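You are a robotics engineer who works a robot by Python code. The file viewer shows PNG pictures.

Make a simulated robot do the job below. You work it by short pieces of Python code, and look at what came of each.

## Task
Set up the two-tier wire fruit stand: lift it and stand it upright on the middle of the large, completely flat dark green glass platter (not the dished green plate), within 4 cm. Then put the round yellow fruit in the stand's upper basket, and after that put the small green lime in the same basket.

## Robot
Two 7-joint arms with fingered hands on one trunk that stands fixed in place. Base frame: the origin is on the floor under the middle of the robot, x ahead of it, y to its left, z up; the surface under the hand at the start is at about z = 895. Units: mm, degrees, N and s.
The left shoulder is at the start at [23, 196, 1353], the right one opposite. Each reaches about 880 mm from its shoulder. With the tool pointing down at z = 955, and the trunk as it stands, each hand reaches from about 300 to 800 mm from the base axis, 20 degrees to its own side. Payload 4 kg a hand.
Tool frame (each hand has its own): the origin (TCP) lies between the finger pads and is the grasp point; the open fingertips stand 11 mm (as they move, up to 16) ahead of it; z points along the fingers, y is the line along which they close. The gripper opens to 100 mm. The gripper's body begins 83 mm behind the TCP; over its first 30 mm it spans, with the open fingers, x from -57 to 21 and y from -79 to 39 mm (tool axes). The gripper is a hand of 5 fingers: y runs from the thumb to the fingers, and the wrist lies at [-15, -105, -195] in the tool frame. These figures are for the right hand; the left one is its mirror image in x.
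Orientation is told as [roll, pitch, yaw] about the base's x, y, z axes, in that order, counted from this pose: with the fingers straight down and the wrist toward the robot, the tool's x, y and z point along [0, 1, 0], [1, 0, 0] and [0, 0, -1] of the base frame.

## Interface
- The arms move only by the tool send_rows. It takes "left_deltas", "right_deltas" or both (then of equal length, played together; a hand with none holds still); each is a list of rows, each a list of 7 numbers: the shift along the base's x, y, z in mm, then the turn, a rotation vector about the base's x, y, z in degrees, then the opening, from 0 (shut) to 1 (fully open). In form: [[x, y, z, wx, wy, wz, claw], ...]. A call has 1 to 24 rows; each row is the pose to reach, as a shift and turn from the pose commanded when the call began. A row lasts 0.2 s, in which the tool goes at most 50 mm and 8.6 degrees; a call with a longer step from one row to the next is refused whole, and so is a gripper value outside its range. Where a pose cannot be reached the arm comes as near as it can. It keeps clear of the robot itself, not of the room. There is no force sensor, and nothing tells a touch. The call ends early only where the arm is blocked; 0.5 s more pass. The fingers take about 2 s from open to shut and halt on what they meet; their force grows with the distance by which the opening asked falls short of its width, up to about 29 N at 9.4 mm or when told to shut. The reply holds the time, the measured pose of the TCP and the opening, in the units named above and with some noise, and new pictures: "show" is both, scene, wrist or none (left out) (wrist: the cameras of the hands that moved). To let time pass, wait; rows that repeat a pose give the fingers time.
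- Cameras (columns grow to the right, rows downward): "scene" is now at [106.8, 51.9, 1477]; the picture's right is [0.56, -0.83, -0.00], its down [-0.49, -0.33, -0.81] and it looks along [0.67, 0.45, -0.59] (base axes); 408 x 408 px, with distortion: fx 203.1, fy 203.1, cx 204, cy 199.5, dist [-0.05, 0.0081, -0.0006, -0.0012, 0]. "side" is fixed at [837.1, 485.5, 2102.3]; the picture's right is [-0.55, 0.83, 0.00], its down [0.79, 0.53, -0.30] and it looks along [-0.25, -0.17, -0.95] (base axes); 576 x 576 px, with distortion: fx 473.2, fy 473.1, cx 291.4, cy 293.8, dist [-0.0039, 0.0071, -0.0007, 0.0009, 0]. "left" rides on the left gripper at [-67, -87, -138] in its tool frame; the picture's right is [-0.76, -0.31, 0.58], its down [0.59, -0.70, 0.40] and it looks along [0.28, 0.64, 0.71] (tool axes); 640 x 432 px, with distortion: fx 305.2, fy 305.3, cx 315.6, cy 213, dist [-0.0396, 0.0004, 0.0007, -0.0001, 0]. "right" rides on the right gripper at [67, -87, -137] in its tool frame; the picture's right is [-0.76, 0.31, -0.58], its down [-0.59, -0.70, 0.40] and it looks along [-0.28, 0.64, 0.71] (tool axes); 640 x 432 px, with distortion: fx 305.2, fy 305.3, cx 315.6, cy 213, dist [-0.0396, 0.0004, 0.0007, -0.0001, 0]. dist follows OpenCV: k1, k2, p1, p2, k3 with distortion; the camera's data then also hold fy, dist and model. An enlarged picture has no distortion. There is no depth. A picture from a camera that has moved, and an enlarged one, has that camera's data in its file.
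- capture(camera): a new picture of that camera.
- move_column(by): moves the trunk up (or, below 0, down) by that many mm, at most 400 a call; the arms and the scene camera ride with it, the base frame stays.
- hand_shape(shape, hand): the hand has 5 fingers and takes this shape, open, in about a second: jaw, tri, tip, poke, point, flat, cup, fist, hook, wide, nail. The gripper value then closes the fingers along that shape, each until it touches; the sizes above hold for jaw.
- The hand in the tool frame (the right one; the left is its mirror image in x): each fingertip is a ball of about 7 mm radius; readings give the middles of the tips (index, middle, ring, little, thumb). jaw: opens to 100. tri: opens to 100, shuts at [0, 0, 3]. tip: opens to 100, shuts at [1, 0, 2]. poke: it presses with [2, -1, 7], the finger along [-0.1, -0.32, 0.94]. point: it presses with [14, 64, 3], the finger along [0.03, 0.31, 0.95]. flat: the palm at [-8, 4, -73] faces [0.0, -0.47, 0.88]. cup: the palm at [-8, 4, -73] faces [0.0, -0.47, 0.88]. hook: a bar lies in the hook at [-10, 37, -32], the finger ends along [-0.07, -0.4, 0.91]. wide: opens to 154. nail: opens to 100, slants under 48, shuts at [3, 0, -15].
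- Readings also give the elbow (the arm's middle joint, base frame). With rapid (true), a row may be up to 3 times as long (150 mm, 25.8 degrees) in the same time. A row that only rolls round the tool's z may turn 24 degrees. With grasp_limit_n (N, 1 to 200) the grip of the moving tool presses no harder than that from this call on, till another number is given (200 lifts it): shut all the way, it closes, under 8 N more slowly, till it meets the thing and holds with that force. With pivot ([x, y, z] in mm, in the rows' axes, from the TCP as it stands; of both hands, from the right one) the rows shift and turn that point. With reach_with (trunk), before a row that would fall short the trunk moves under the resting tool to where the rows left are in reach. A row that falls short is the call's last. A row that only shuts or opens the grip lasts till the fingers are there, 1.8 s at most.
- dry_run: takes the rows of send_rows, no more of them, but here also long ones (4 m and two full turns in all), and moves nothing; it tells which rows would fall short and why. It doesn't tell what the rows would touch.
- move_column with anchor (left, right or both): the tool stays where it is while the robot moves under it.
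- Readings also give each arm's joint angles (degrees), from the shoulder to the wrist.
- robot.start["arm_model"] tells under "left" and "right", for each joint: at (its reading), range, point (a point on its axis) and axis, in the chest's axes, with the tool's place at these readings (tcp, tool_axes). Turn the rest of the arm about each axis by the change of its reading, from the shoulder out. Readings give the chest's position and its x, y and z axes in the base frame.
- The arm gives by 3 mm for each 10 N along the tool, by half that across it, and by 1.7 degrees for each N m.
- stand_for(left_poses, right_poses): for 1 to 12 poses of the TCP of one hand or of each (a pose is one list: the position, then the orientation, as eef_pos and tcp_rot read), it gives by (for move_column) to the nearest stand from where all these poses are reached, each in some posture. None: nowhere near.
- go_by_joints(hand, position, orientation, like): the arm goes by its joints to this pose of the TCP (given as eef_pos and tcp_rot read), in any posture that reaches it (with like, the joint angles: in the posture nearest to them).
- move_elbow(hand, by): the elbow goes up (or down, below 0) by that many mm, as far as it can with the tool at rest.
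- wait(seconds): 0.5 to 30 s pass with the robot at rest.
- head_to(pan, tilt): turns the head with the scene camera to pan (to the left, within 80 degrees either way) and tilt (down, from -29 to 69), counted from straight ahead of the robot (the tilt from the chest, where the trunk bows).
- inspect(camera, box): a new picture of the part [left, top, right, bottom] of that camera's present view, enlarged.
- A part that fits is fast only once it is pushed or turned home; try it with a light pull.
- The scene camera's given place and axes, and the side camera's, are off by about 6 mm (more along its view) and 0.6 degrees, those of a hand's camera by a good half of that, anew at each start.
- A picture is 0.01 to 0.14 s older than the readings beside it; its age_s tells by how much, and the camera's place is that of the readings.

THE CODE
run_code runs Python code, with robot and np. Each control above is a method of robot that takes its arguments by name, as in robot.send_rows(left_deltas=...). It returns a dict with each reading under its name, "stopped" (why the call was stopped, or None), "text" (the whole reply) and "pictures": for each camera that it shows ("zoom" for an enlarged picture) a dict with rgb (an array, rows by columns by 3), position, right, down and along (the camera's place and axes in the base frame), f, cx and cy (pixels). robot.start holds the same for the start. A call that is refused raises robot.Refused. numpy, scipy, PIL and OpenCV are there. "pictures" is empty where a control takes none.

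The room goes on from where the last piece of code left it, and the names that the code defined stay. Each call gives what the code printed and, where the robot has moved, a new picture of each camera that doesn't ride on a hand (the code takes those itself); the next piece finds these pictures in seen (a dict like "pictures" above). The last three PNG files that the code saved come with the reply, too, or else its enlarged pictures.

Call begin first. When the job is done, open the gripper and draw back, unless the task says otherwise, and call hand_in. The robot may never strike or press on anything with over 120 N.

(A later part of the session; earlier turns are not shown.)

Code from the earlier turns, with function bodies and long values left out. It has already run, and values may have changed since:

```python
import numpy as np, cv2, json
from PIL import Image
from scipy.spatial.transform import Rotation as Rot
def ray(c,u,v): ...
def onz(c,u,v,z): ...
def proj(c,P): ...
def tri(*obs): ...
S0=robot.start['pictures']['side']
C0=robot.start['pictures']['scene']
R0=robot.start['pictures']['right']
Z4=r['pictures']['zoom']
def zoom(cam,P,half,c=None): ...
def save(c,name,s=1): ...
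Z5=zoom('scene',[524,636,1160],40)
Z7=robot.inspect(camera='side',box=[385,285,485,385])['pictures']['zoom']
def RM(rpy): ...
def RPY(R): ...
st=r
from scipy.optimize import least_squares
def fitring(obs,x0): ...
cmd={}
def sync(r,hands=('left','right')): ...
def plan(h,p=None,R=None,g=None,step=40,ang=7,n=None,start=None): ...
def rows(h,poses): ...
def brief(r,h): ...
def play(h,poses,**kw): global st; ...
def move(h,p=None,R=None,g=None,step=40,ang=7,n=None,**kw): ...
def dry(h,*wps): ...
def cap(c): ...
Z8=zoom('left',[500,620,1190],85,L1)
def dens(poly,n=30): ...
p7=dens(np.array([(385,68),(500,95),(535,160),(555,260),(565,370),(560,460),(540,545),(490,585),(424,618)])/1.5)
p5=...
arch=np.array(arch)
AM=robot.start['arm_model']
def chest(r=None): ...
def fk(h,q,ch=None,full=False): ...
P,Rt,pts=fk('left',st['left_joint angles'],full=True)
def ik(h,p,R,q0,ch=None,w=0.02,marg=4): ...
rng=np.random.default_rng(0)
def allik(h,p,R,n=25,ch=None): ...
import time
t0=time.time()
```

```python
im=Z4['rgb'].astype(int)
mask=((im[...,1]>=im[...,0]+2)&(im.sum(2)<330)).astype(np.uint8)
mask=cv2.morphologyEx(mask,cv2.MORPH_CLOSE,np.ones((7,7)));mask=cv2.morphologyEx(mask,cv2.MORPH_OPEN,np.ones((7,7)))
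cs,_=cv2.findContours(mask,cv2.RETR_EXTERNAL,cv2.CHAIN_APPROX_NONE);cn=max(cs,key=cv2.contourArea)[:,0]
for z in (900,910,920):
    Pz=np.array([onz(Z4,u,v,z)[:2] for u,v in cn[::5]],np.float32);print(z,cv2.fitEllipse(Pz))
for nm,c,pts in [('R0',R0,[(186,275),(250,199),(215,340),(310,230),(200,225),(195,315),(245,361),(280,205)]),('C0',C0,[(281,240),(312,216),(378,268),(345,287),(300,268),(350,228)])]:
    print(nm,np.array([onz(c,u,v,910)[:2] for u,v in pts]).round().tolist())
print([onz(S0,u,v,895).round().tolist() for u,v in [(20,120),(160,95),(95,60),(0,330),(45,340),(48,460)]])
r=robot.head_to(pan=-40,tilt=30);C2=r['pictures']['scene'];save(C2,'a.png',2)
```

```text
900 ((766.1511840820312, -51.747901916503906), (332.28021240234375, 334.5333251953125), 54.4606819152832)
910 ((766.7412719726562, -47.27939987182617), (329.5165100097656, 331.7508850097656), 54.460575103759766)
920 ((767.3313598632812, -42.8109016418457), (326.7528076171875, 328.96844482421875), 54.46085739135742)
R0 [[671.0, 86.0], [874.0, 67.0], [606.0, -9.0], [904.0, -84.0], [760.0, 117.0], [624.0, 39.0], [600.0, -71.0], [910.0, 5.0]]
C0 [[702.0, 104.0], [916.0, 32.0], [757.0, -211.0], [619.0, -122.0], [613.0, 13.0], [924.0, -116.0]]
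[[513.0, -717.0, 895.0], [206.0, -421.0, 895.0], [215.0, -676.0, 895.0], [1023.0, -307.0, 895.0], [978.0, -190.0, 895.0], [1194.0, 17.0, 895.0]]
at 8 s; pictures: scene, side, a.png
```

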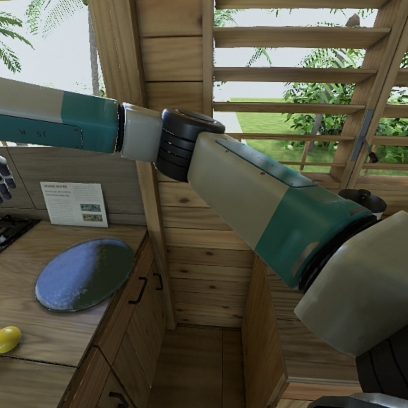

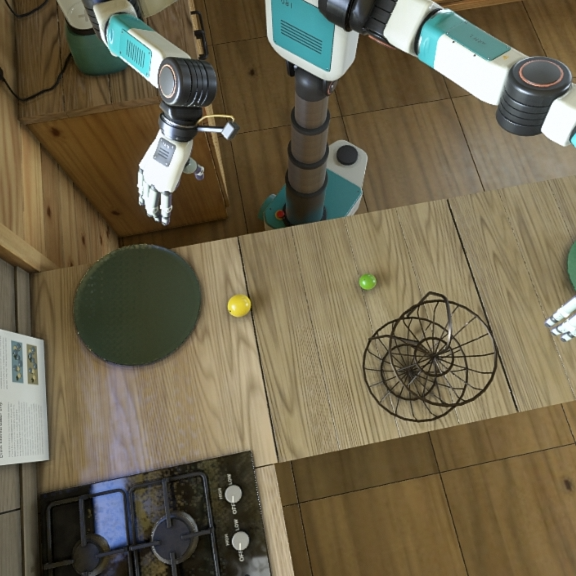

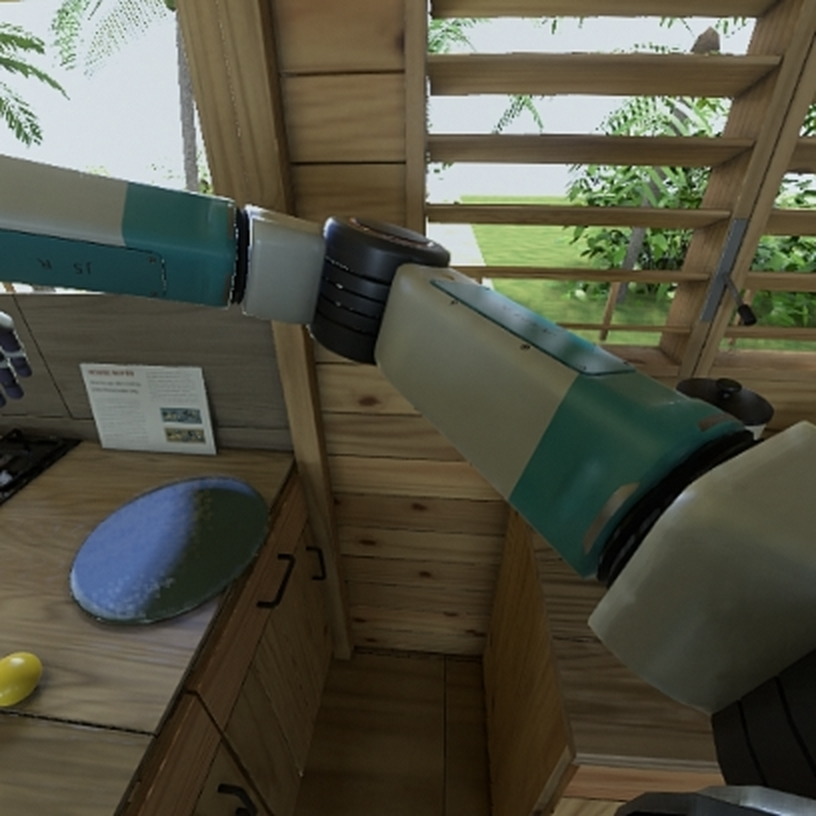

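```python
print('blender lid',tri((C2,725/2,390/2),(S0,75,5)))
dry('right',([530,-80,1295],[0,0,-10]),([500,-210,1290],[0,0,-15]))
move('right',[530,-80,1295],[0,0,-10])
```

```text
blender lid (array([ 210.8, -605.8, 1207.5]), [63.8, 63.8])
every row is in reach
right fingertips at the last pose, as now bent (base frame): [[556.0, -219.0, 1291.0], [554.0, -236.0, 1287.0], [549.0, -252.0, 1291.0], [542.0, -266.0, 1312.0], [445.0, -196.0, 1288.0]]
right t 8.8 [532.3, -79.2, 1296.8] [0.4, -0.1, -10.0] open 99.9 J [97.2, 34.0, -74.8, 107.4, -116.2, 100.0, -103.0] elbow [320.1, -361.4, 1397.1]
at 9 s; pictures: scene, side
```

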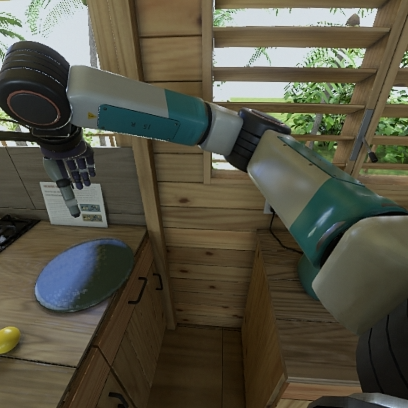

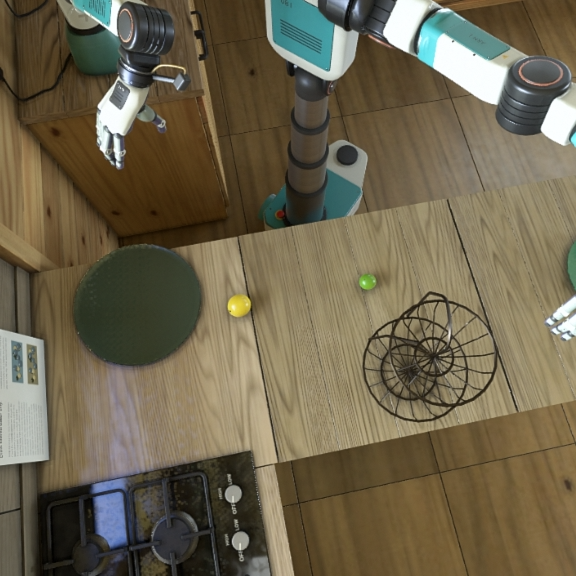

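```python
move('right',[510,-230,1290],[0,0,-15])
R1=cap('right');save(R1,'a.png',1.5)
move('left',[330,600,1345],[0,0,0]);move('left',[430,400,1345],[0,0,40])
robot.head_to(pan=40,tilt=30)
for q in allik('left',[480,400,1345],RM([0,-20,100]),30): print(q.round(),fk('left',q,full=True)[2][3].round())
```

```text
right t 10.0 [511.5, -231.1, 1290.6] [0.1, 0.1, -14.8] open 99.9 J [95.1, 56.5, -72.0, 115.5, -114.0, 96.6, -111.8] elbow [236.8, -463.2, 1380.5]  
left t 11.7 [329.8, 599.7, 1345.7] [0.3, -0.3, 0.3] open 99.9 J [-8.2, 77.2, 61.3, 92.9, 81.2, -104.6, -8.6] elbow [31.9, 537.3, 1300.6]  
left t 14.0 [430.5, 398.6, 1347.5] [0.0, -0.2, 40.0] open 99.9 J [-18.4, 107.8, 43.8, 117.1, 79.8, -93.6, 74.4] elbow [84.2, 517.0, 1463.4]  
[  64.   -6.   13.   94.  -90. -111.   27.] [ 341.  166. 1221.]
[  64.   -6.   13.   94.  -90. -111.   27.] [ 341.  166. 1221.]
[  64.   -6.   13.   94.  -90. -111.   27.] [ 341.  166. 1221.]
[  64.   -6.   13.   94.  -90. -111.   27.] [ 341.  166. 1221.]
[  64.   -6.   13.   94.   90.  111. -153.] [ 341.  166. 1221.]
[  64.   -6.   13.   94.  -90. -111.   27.] [ 341.  164. 1222.]
[  67.  -16.   23.   94.  -99. -100.   28.] [ 340.  114. 1241.]
[  69.  -19.   27.   94. -102.  -96.   29.] [ 338.   98. 1251.]
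[  69.  -19.   27.   94. -102.  -96.   29.] [ 338.   98. 1251.]
[  68.  -19.   27.   94.   78.   96. -151.] [ 338.   98. 1251.]
[  68.  -19.   27.   94.   78.   96. -151.] [ 338.   98. 1251.]
[  69.  -19.   27.   94. -102.  -96.   29.] [ 338.   98. 1251.]
[  68.  -19.   27.   94.   78.   96. -151.] [ 338.   98. 1251.]
[  68.  -19.   27.   94.   78.   96. -151.] [ 338.   98. 1251.]
at 16 s; pictures: scene, side, a.png
```

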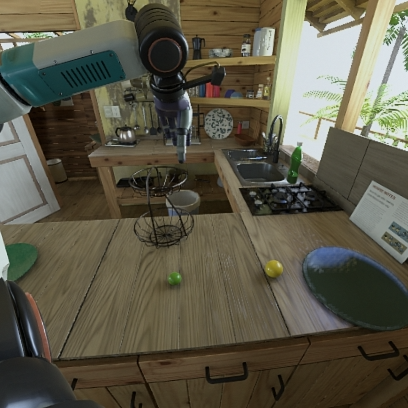

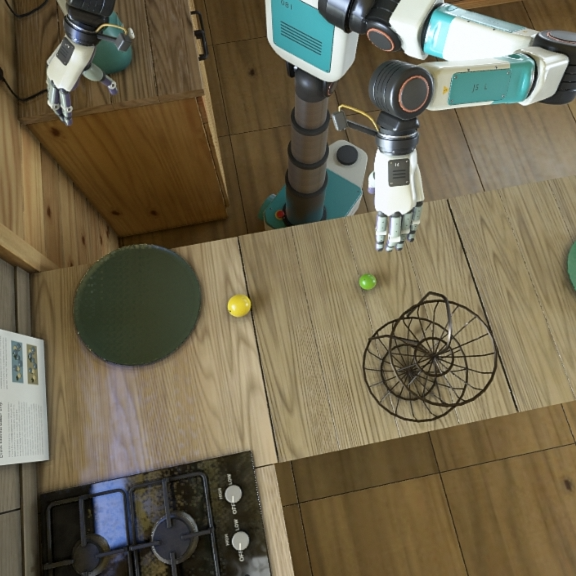

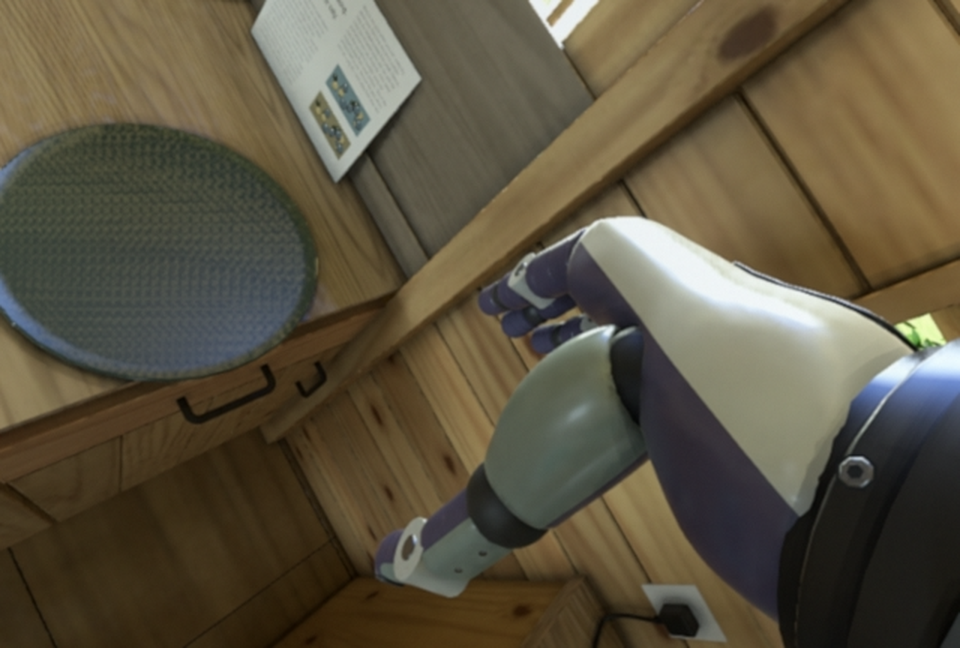

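```python
def ikc(h,p,R,q0,ch):
    rg=np.array(AM[h]['range']);lo=rg[:,0]+1;hi=rg[:,1]-1
    q0=np.clip(q0,lo+.1,hi-.1)
    def res(q):
        P,Rt=fk(h,q,ch);m=np.minimum(q-lo,hi-q)
        return np.r_[P-p,5*Rot.from_matrix(Rt@R.T).as_rotvec(degrees=True),0.03*(q-q0),0.06*np.maximum(0,25-m)]
    s=least_squares(res,q0,bounds=(lo,hi),max_nfev=40)
    return s.x,np.linalg.norm(s.fun[:6])
cp,cR=chest()
for dz in (0,100,180):
  for ph in (10,25):
    ch=(cp+[0,0,dz],cR);q=np.array([110,49,-126,55,63,-111,117.]);print('dz',dz,'phi',ph)
    for p,y in [([494,618,1228],123),([494,618,1290],123),([560,480,1290],85),([640,300,1290],45),([720,120,1290],15),([765,-15,1290],0),([765,-15,1240],0)]:
        q,e=ikc('left',np.array(p,float),RM([0,-ph,y]),q,ch);print('  ',q.round(),round(e,1),fk('left',q,ch,True)[2][3].round())
```

```text
dz 0 phi 10
   [ 113.   52. -126.   55.   70. -107.  116.] 0.0 [ 242.  452. 1423.]
   [ 119.   50. -127.   51.   70. -111.  110.] 0.0 [ 243.  442. 1449.]
   [ 125.   50. -125.   81.   67. -101.  105.] 0.0 [ 231.  443. 1471.]
   [ 122.   40. -119.   87.   67.  -82.   91.] 0.0 [ 271.  395. 1483.]
   [ 114.   21. -111.   69.   71.  -65.   69.] 0.0 [ 332.  293. 1469.]
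   [ 106.   -1. -103.   37.   79.  -57.   45.] 0.1 [ 356.  163. 1431.]
   [ 102.    1. -106.   42.   75.  -54.   50.] 0.0 [ 362.  175. 1411.]
dz 0 phi 25
   [ 109.   48. -128.   54.   62. -112.  118.] 0.0 [ 265.  433. 1412.]
   [ 116.   46. -132.   52.   63. -114.  112.] 0.0 [ 263.  426. 1443.]
   [ 124.   48. -129.   86.   56. -106.  112.] 0.0 [ 243.  433. 1470.]
   [ 121.   40. -122.   96.   50.  -86.  102.] 0.0 [ 272.  396. 1479.]
   [ 115.   24. -116.   82.   50.  -63.   89.] 0.0 [ 324.  312. 1472.]
   [ 109.    8. -112.   60.   57.  -50.   74.] 0.0 [ 353.  214. 1446.]
   [ 105.    8. -113.   62.   51.  -48.   80.] 0.0 [ 359.  216. 1423.]
dz 100 phi 10
   [ 102.   53. -124.   55.   71. -100.  123.] 0.0 [ 250.  454. 1478.]
   [ 110.   53. -126.   56.   70. -105.  119.] 0.0 [ 244.  455. 1507.]
   [ 114.   52. -124.   84.   63.  -96.  114.] 0.0 [ 240.  452. 1526.]
   [ 112.   41. -120.   90.   58.  -78.  100.] 0.0 [ 286.  401. 1537.]
   [ 106.   22. -114.   72.   62.  -60.   79.] 0.0 [ 344.  300. 1523.]
   [  98.    2. -107.   43.   71.  -51.   55.] 0.0 [ 365.  179. 1487.]
   [  94.    2. -109.   43.   67.  -48.   58.] 0.0 [ 367.  176. 1461.]
dz 100 phi 25
   [  97.   46. -126.   51.   64. -106.  125.] 0.0 [ 278.  427. 1461.]
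   [ 105.   48. -128.   54.   62. -110.  121.] 0.0 [ 269.  433. 1494.]
   [ 112.   49. -127.   88.   52. -103.  120.] 0.0 [ 258.  438. 1520.]
   [ 110.   40. -122.   97.   41.  -85.  111.] 0.0 [ 292.  398. 1527.]
   [ 106.   24. -118.   84.   39.  -62.   99.] 0.0 [ 340.  312. 1520.]
   [ 101.    8. -115.   62.   45.  -47.   85.] 0.0 [ 364.  214. 1497.]
   [  96.    7. -117.   60.   39.  -45.   90.] 0.0 [ 367.  209. 1468.]
dz 180 phi 10
   [  91.   50. -122.   50.   72.  -93.  126.] 0.0 [ 264.  442. 1516.]
   [ 100.   52. -124.   55.   71.  -98.  124.] 0.0 [ 253.  452. 1550.]
   [ 104.   52. -122.   83.   59.  -91.  119.] 0.0 [ 252.  451. 1568.]
   [ 103.   40. -121.   89.   51.  -75.  106.] 0.0 [ 299.  398. 1576.]
   [  98.   21. -116.   71.   55.  -56.   85.] 0.0 [ 352.  294. 1561.]
   [  91.    1. -109.   41.   65.  -46.   59.] 0.0 [ 367.  173. 1523.]
   [  86.   -1. -110.   36.   62.  -42.   60.] 0.0 [ 364.  160. 1491.]
dz 180 phi 25
   [  86.   42. -124.   42.   65.  -99.  127.] 0.0 [ 293.  407. 1491.]
   [  95.   46. -126.   50.   64. -104.  125.] 0.0 [ 281.  424. 1531.]
   [ 101.   47. -126.   85.   48.  -99.  127.] 0.0 [ 272.  432. 1559.]
   [ 100.   39. -123.   95.   34.  -83.  117.] 0.0 [ 306.  391. 1562.]
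   [  98.   22. -120.   81.   31.  -60.  105.] 0.0 [ 350.  303. 1555.]
   [  93.    6. -118.   58.   36.  -44.   93.] 0.0 [ 368.  203. 1531.]
   [  88.    4. -119.   53.   31.  -42.   97.] 0.0 [ 366.  191. 1498.]
at 16 s; pictures: none, as the robot has not moved
```

```python
st=robot.move_column(by=100);sync(st);brief(st,'left');brief(st,'right');print(st['chest position'])
pT=np.array([520,400,1420.]);oT=[0,-15,60]
q,e=ikc('left',pT,RM(oT),np.array([114,52,-124,84,63,-96,114.]),chest());print(q.round(),e)
q0=np.array(st['left_joint angles'])
for s in np.linspace(0,1,7):
    P,Rt,pts=fk('left',q0+(q-q0)*s,full=True);print(P.round(),pts[3].round(),pts[5].round())
```

```text
left t 17.7 [430.0, 398.1, 1446.1] [0.0, -0.2, 40.0] open 99.9 J [-4.5, 116.8, 22.2, 117.2, 85.4, -81.7, 76.3] elbow [60.9, 494.2, 1616.8]  
right t 17.7 [513.1, -229.8, 1388.9] [-0.1, -0.2, -15.1] open 99.9 J [88.4, 54.7, -64.4, 114.8, -117.0, 100.1, -113.8] elbow [241.1, -462.1, 1461.6]  
[0.5, 0.1, 1454.5]
[ 133.   58. -124.  108.   61.  -99.  100.] 0.01148970609847717
[ 428.  398. 1447.] [  61.  497. 1617.] [ 338.  342. 1641.]
[ 399.  473. 1413.] [  18.  525. 1558.] [ 314.  423. 1612.]
[ 400.  484. 1358.] [  21.  538. 1495.] [ 320.  454. 1563.]
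[ 431.  449. 1320.] [  64.  538. 1455.] [ 356.  433. 1528.]
[ 471.  402. 1316.] [ 124.  525. 1458.] [ 398.  376. 1524.]
[ 505.  378. 1348.] [ 171.  502. 1505.] [ 424.  314. 1545.]
[ 520.  400. 1420.] [ 181.  473. 1583.] [ 431.  276. 1581.]
at 18 s; pictures: scene, side
```

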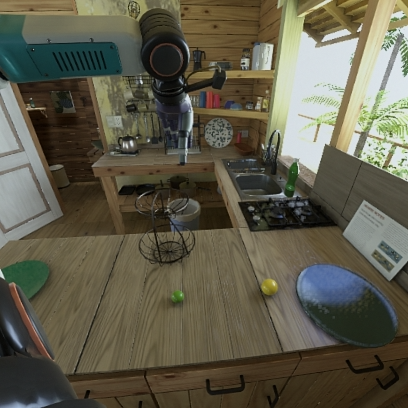

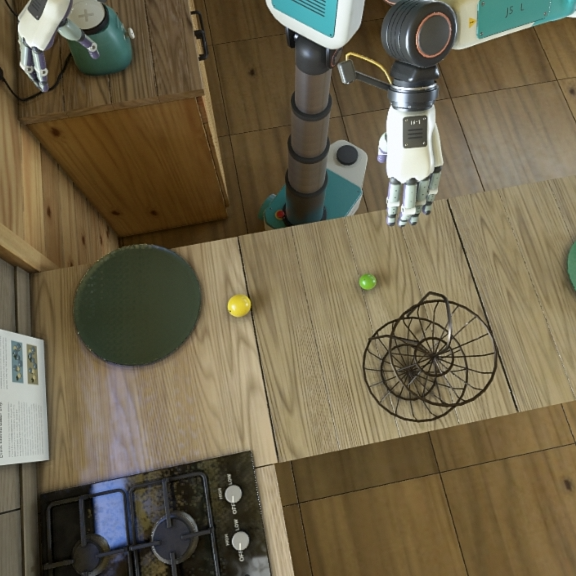

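```python
st=robot.go_by_joints(hand='left',position=pT.tolist(),orientation=oT,like=q.tolist());cmd['left']=[pT.copy(),RM(oT),1.0];brief(st,'left')
ph=12
dry('left',([505,570,1320],[0,-ph,110]),([494,618,1290],[0,-ph,123]),([494,618,1228],[0,-ph,123]),([494,618,1290],[0,-ph,123]),([560,480,1290],[0,-ph,85]),([640,300,1290],[0,-ph,45]),([720,120,1290],[0,-ph,15]),([765,-15,1290],[0,-ph,0]),([765,-15,1235],[0,-ph,0]))
```

```text
left t 22.9 [527.8, 387.3, 1411.6] [0.8, -15.5, 57.7] open 99.9 J [117.8, 59.7, -104.6, 108.5, 53.7, -105.6, 95.2] elbow [198.8, 478.4, 1539.5]  
every row is in reach
left fingertips at the last pose, as now bent (base frame): [[819.0, -21.0, 1246.0], [822.0, -4.0, 1243.0], [822.0, 13.0, 1247.0], [813.0, 28.0, 1267.0], [709.0, -15.0, 1220.0]]
at 23 s; pictures: scene, side
```

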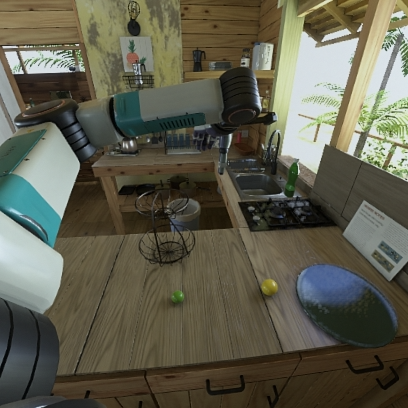

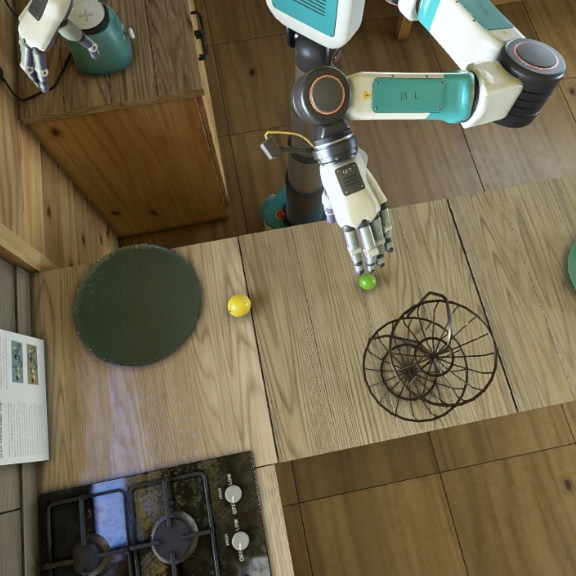

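```python
st=robot.wait(seconds=1);brief(st,'left')
move('left',[505,570,1330],[0,-ph,110]);move('left',[494,618,1290],[0,-ph,123])
st=robot.wait(seconds=0.5);brief(st,'left')
move('left',g=0.0,n=2);print(st['left_fingertips'])
r=robot.head_to(pan=52,tilt=27);C3=r['pictures']['scene']
Z9=zoom('scene',[494,618,1290],34,C3);save(Z9,'a.png',2)
L2=cap('left');save(L2,'b.png',1.5)
```

```text
left t 23.9 [520.7, 398.9, 1418.9] [-0.1, -15.0, 60.1] open 99.9 J [129.3, 58.9, -118.3, 108.3, 59.0, -101.5, 99.1] elbow [185.4, 475.1, 1571.7]  
left t 26.8 [505.6, 569.3, 1331.0] [0.1, -12.2, 109.8] open 99.9 J [114.5, 55.3, -122.6, 71.8, 64.0, -108.2, 116.9] elbow [225.4, 464.2, 1528.0]  
left t 27.7 [493.7, 618.0, 1290.6] [0.3, -11.7, 122.9] open 99.9 J [106.0, 52.6, -121.3, 55.3, 66.9, -106.3, 118.7] elbow [247.1, 453.4, 1502.8]  
left t 28.2 [493.9, 618.0, 1290.8] [0.1, -11.9, 122.8] open 99.9 J [106.1, 52.6, -121.4, 55.5, 66.8, -106.3, 118.8] elbow [245.8, 452.2, 1500.2]  
left t 33.9 [494.0, 618.1, 1290.7] [0.1, -11.9, 122.8] open 16.3 J [106.1, 52.6, -121.4, 55.6, 66.8, -106.3, 118.8] elbow [245.8, 452.2, 1500.2]  
[[-6.3, 47.0, 1.9], [11.8, 3.9, 3.7], [27.8, 7.0, 1.5], [43.4, 18.2, -11.5], [-1.7, -4.0, 2.6]]
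at 35 s; pictures: scene, side, a.png, b.png
```

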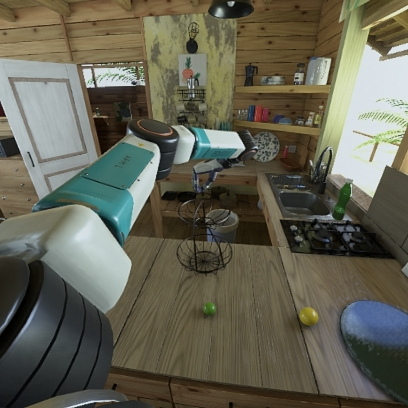

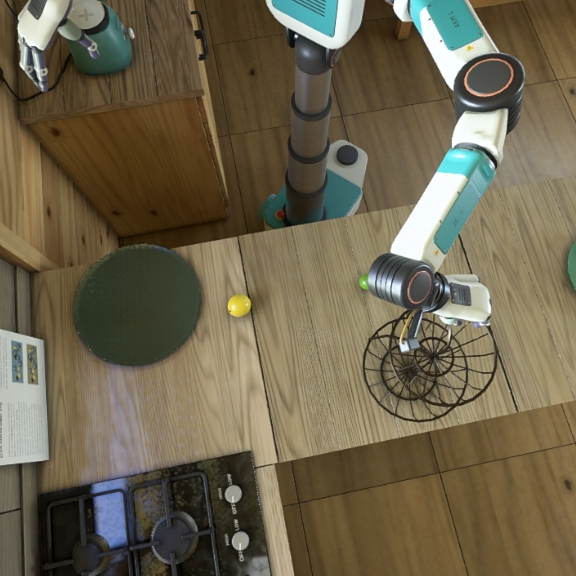

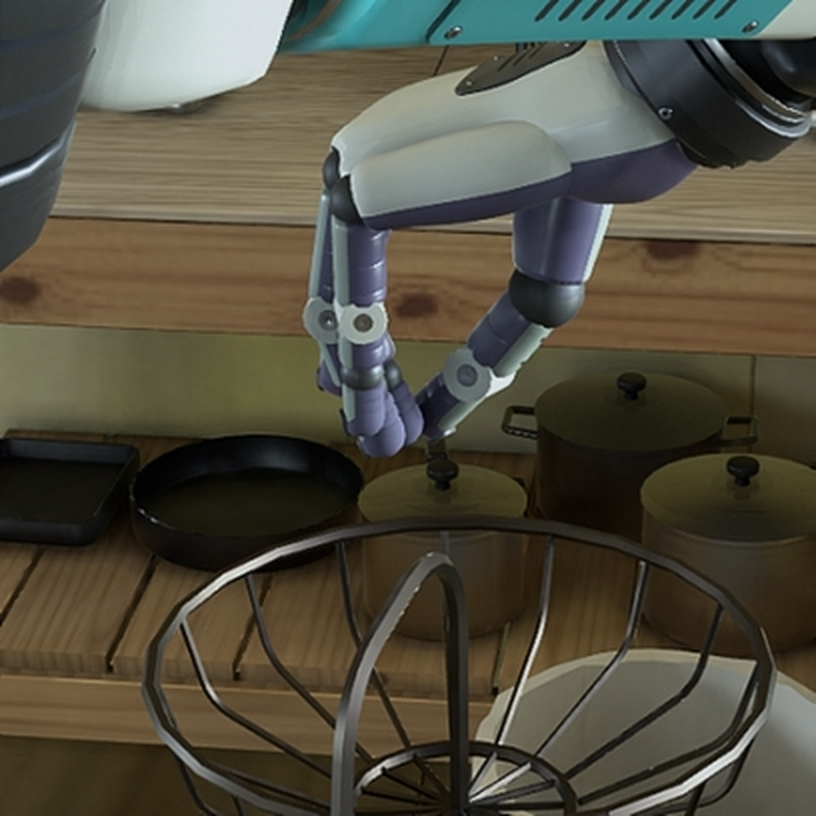

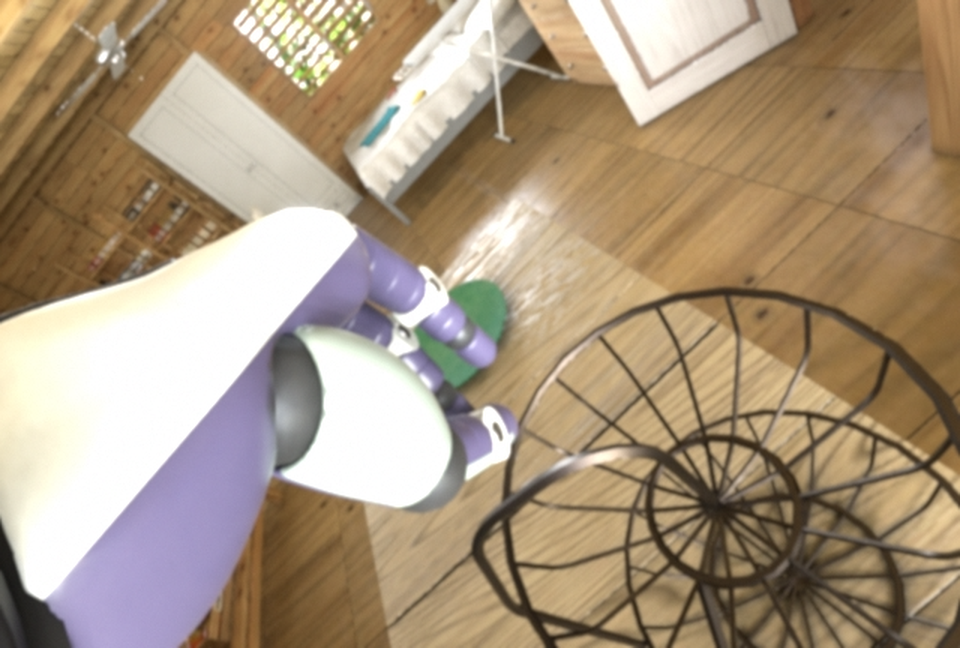

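```python
st=robot.wait(seconds=1);print(st['left_opening'],st['left_fingertips'])
for g in (1.0,0.6,0.3,0.1,0.0):
    move('left',g=g,n=1);print(g,st['left_fingertips'])
st=robot.wait(seconds=1);print(st['left_opening'],st['left_fingertips'])
Z9=zoom('scene',[494,618,1290],34,C3);save(Z9,'a.png',2)
L2=cap('left');save(L2,'b.png',1.5)
```

```text
0.1 [[-6.6, 11.5, 3.2], [11.8, 3.9, 3.7], [27.4, 5.0, -0.6], [42.5, 5.9, -11.7], [-1.7, -4.0, 2.6]]
left t 38.2 [494.0, 618.1, 1290.7] [0.1, -11.9, 122.8] open 99.9 J [106.1, 52.6, -121.4, 55.6, 66.8, -106.3, 118.8] elbow [245.8, 452.2, 1500.2]  
1.0 [[-5.2, 54.9, -0.7], [10.8, 57.0, 3.9], [27.4, 55.9, -0.2], [43.3, 54.2, -21.4], [0.2, -58.2, 3.2]]
left t 40.0 [494.0, 618.1, 1290.7] [0.1, -11.9, 122.8] open 62.6 J [106.1, 52.6, -121.4, 55.6, 66.8, -106.3, 118.8] elbow [245.8, 452.2, 1500.2]  
0.6 [[-6.7, 37.6, 3.6], [10.9, 37.3, 4.5], [27.2, 38.5, 0.4], [42.5, 37.7, -13.4], [-0.3, -38.0, 3.3]]
left t 41.5 [494.0, 618.1, 1290.7] [0.1, -11.9, 122.8] open 29.9 J [106.1, 52.6, -121.4, 55.6, 66.8, -106.3, 118.8] elbow [245.8, 452.2, 1500.2]  
0.3 [[-6.1, 19.5, 3.7], [10.9, 20.6, 2.4], [27.4, 23.1, 0.5], [42.7, 24.5, -12.9], [-0.7, -20.0, 2.2]]
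left t 43.0 [494.0, 618.1, 1290.7] [0.1, -11.9, 122.8] open 11.8 J [106.1, 52.6, -121.4, 55.6, 66.8, -106.3, 118.8] elbow [245.8, 452.2, 1500.2]  
0.1 [[-5.5, 10.2, 3.4], [11.2, 12.1, 3.1], [26.5, 12.9, 1.6], [41.4, 13.2, -12.2], [-0.4, -10.6, 2.1]]
left t 44.0 [494.0, 618.1, 1290.7] [0.1, -11.9, 122.8] open 0.2 J [106.1, 52.6, -121.4, 55.6, 66.8, -106.3, 118.8] elbow [245.8, 452.2, 1500.2]  
0.0 [[-7.2, 6.0, 2.2], [10.6, 3.3, 3.1], [27.7, 1.9, 1.4], [42.3, 6.3, -11.5], [-0.9, -1.1, 0.5]]
0.2 [[-6.9, 6.1, 2.2], [11.4, 1.6, 3.1], [27.7, 1.9, 1.4], [42.1, 6.0, -13.3], [0.9, 3.3, -0.3]]
at 45 s; pictures: scene, side, a.png, b.png
```

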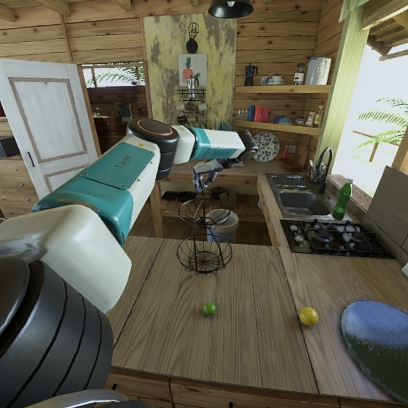

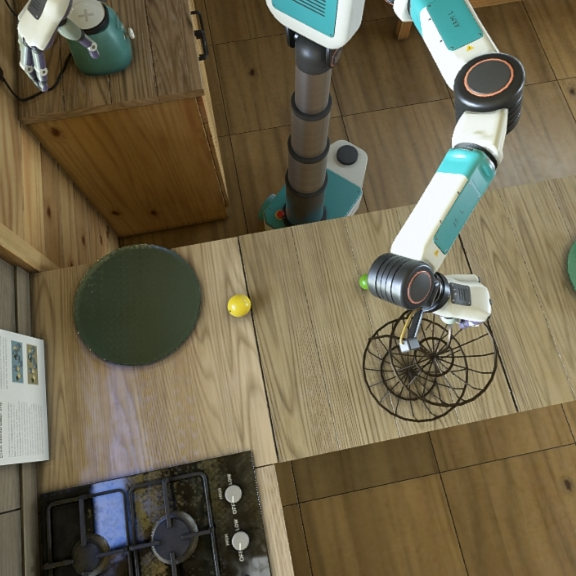

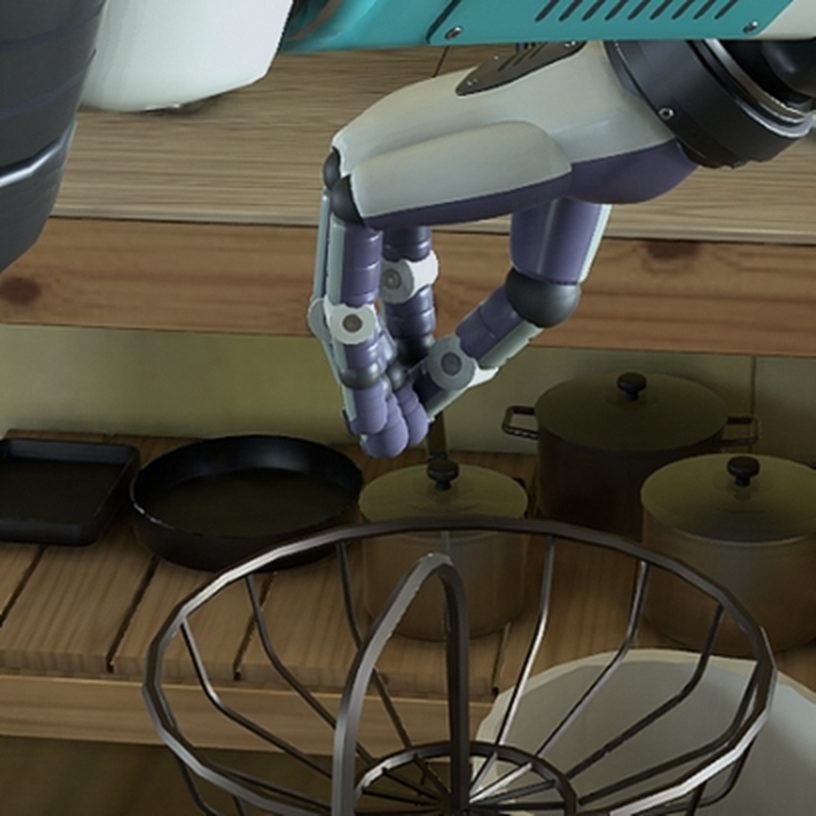

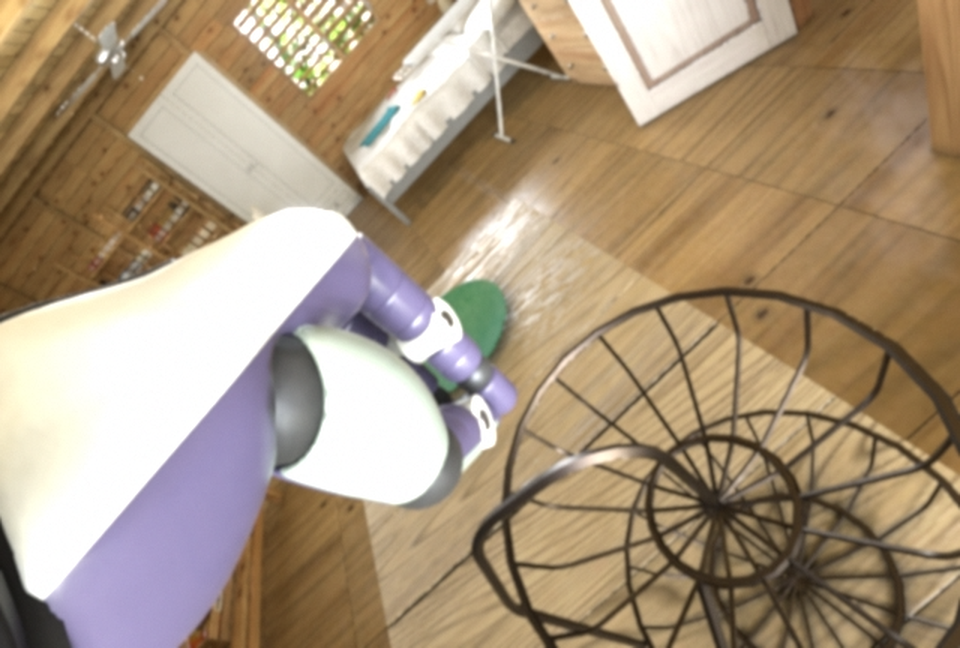

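```python
from PIL import ImageDraw
def tips(h,r=None):
    r=r or st
    return np.array(r[h+'_eef_pos'])+np.array(r[h+'_fingertips'])@RM(r[h+'_tcp_rot']).T
def over(c,name,sets,s=1.5):
    im=Image.fromarray(c['rgb']);im=im.resize((int(im.width*s),int(im.height*s)),Image.LANCZOS);d=ImageDraw.Draw(im)
    for P,col in sets:
        for u,v in (proj(c,P)+0.5)*s:
            if abs(u)<5000 and abs(v)<5000: d.ellipse([u-3,v-3,u+3,v+3],fill=col)
    im.save(name)
move('left',g=0.45,n=1);print(st['left_fingertips'])
Z10=robot.inspect(camera='left',box=[260,190,520,366])['pictures']['zoom']
over(Z10,'a.png',[(tips('left'),'red'),(arch,'lime')])
Z9=zoom('scene',[494,618,1270],34,C3);over(Z9,'b.png',[(tips('left'),'red'),(arch,'lime')],2)
```

```text
left t 50.2 [494.0, 618.1, 1290.7] [0.1, -11.9, 122.8] open 39.8 J [106.1, 52.6, -121.4, 55.6, 66.8, -106.3, 118.8] elbow [245.8, 452.2, 1500.2]  
[[-5.5, 29.3, 3.7], [10.8, 30.8, 4.0], [26.7, 30.0, 0.7], [42.1, 31.7, -11.8], [0.4, -31.3, 3.2]]
at 50 s; pictures: scene, side, a.png, b.png
```

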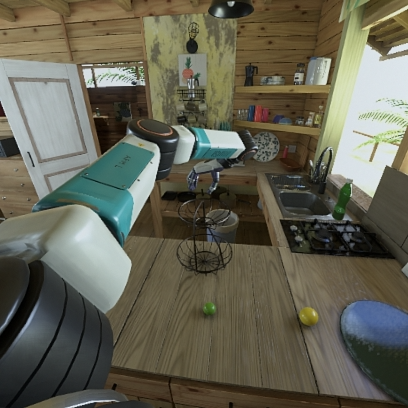

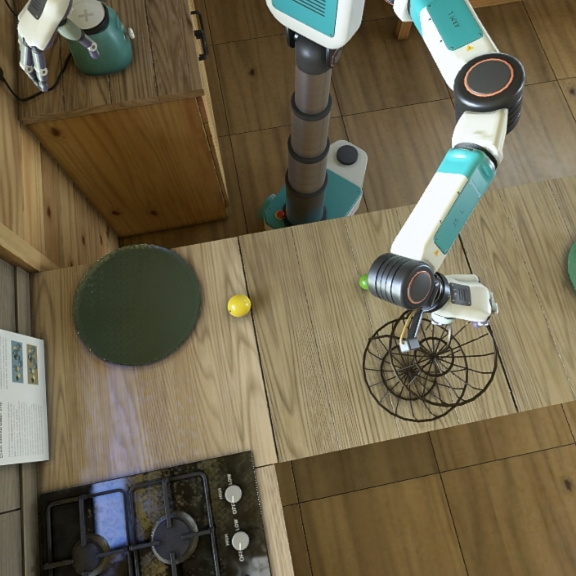

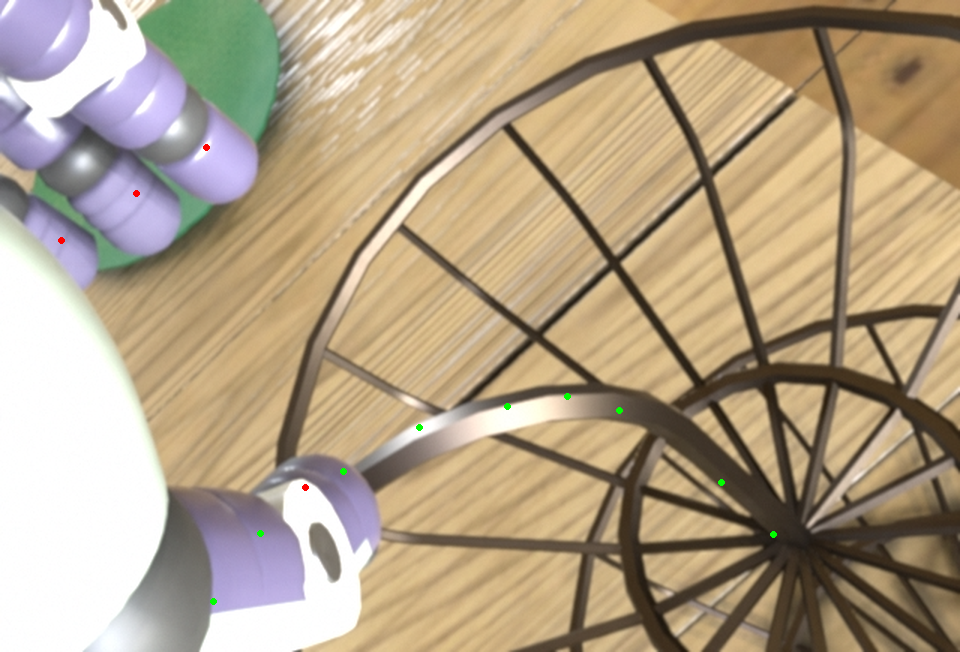

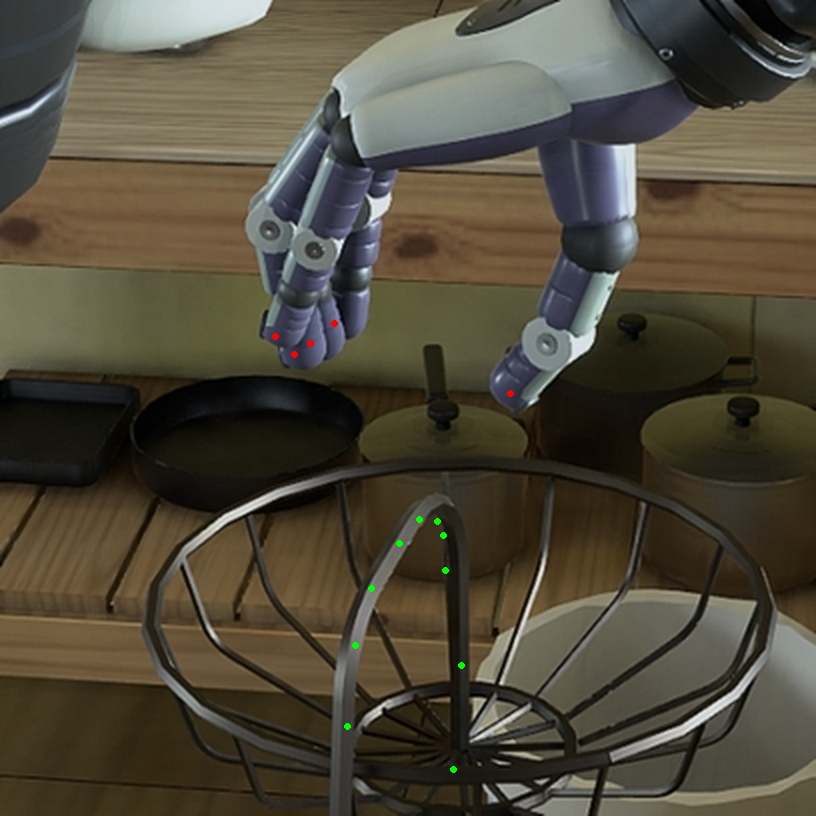

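```python
G=np.array([493,622,1226.5])
move('left',[493,622,1260],step=15);move('left',G,step=10)
st=robot.wait(seconds=0.5);brief(st,'left')
move('left',g=0.25,n=1);print(st['left_fingertips'])
Z10=robot.inspect(camera='left',box=[230,170,430,305])['pictures']['zoom']
over(Z10,'a.png',[(tips('left'),'red'),(arch,'lime')])
Z9=zoom('scene',[494,618,1235],34,C3);over(Z9,'b.png',[],2)
```

```text
left t 51.3 [494.5, 621.7, 1259.9] [0.1, -11.9, 122.7] open 39.8 J [102.4, 52.7, -120.6, 54.6, 66.7, -103.6, 120.1] elbow [246.3, 451.7, 1489.0]  
left t 52.6 [492.0, 620.4, 1227.2] [0.1, -11.9, 122.8] open 39.8 J [100.1, 51.9, -123.1, 54.1, 69.1, -100.3, 122.5] elbow [250.0, 450.6, 1474.8]  
left t 53.1 [491.8, 620.5, 1227.4] [0.1, -11.9, 122.8] open 39.8 J [100.1, 52.0, -123.1, 54.1, 69.1, -100.3, 122.5] elbow [250.0, 450.6, 1474.8]  
left t 54.2 [491.7, 620.6, 1227.4] [0.1, -11.9, 122.8] open 25.5 J [100.1, 52.0, -123.1, 54.1, 69.1, -100.3, 122.5] elbow [250.0, 450.6, 1474.8]  
[[-5.9, 18.8, 4.3], [11.1, 20.3, 3.6], [26.9, 19.2, 0.9], [42.2, 21.3, -11.3], [-0.3, -20.7, 1.5]]
at 54 s; pictures: scene, side, a.png, b.png
```

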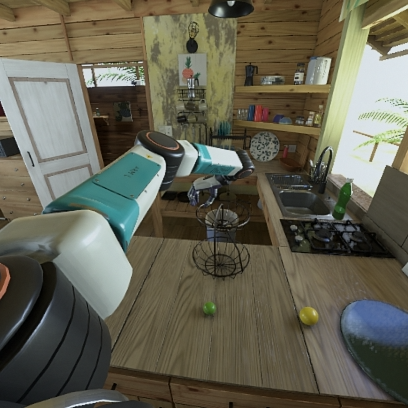

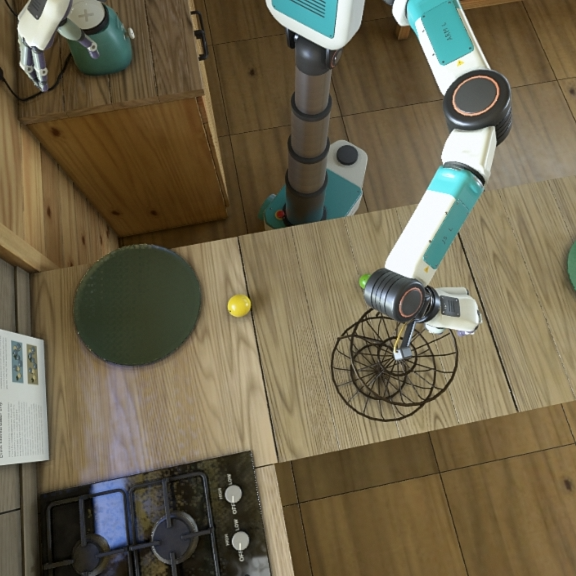

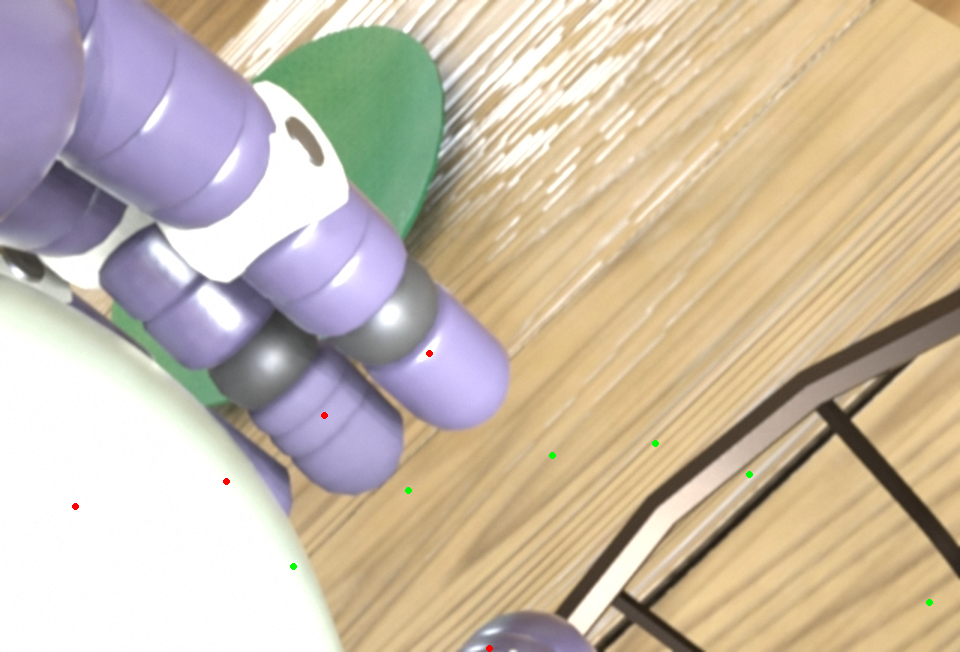

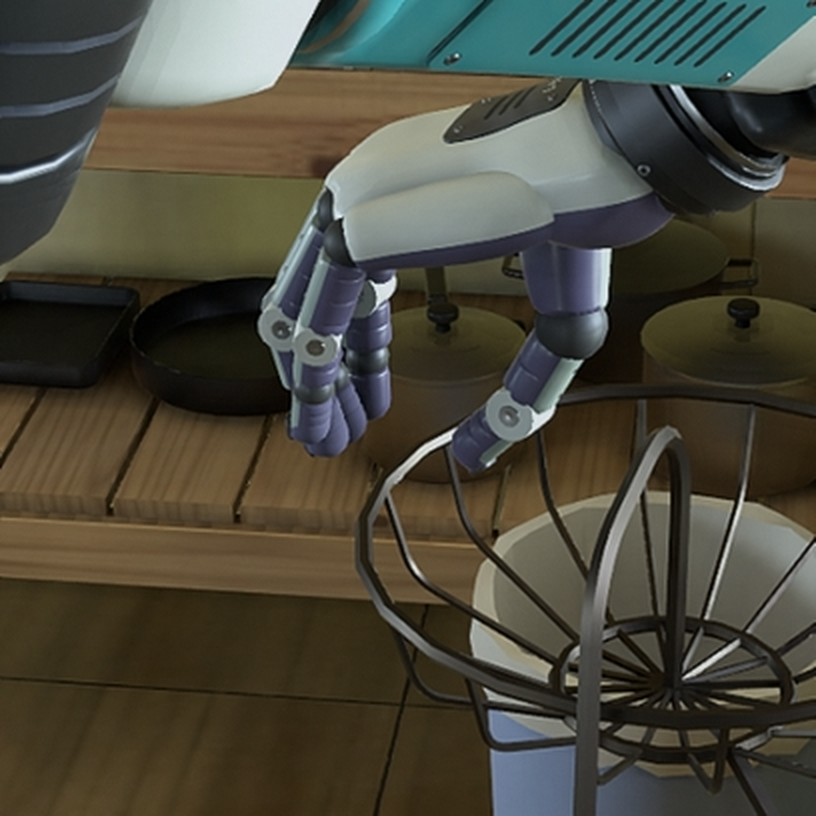

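```python
Z11=robot.inspect(camera='side',box=[310,270,490,450])['pictures']['zoom'];save(Z11,'a.png',1.5)
move('left',[493,622,1300],step=15)
Z12=robot.inspect(camera='side',box=[310,270,490,450])['pictures']['zoom'];save(Z12,'b.png',1.5)
Z13=zoom('scene',[565,580,1060],55,C3);save(Z13,'c.png',2)
```

```text
left t 55.9 [494.4, 622.0, 1299.3] [0.1, -11.9, 122.8] open 23.9 J [109.1, 52.0, -124.9, 54.7, 68.5, -106.0, 117.5] elbow [243.4, 453.5, 1509.1]
at 56 s; pictures: scene, side, a.png, b.png, c.png
```

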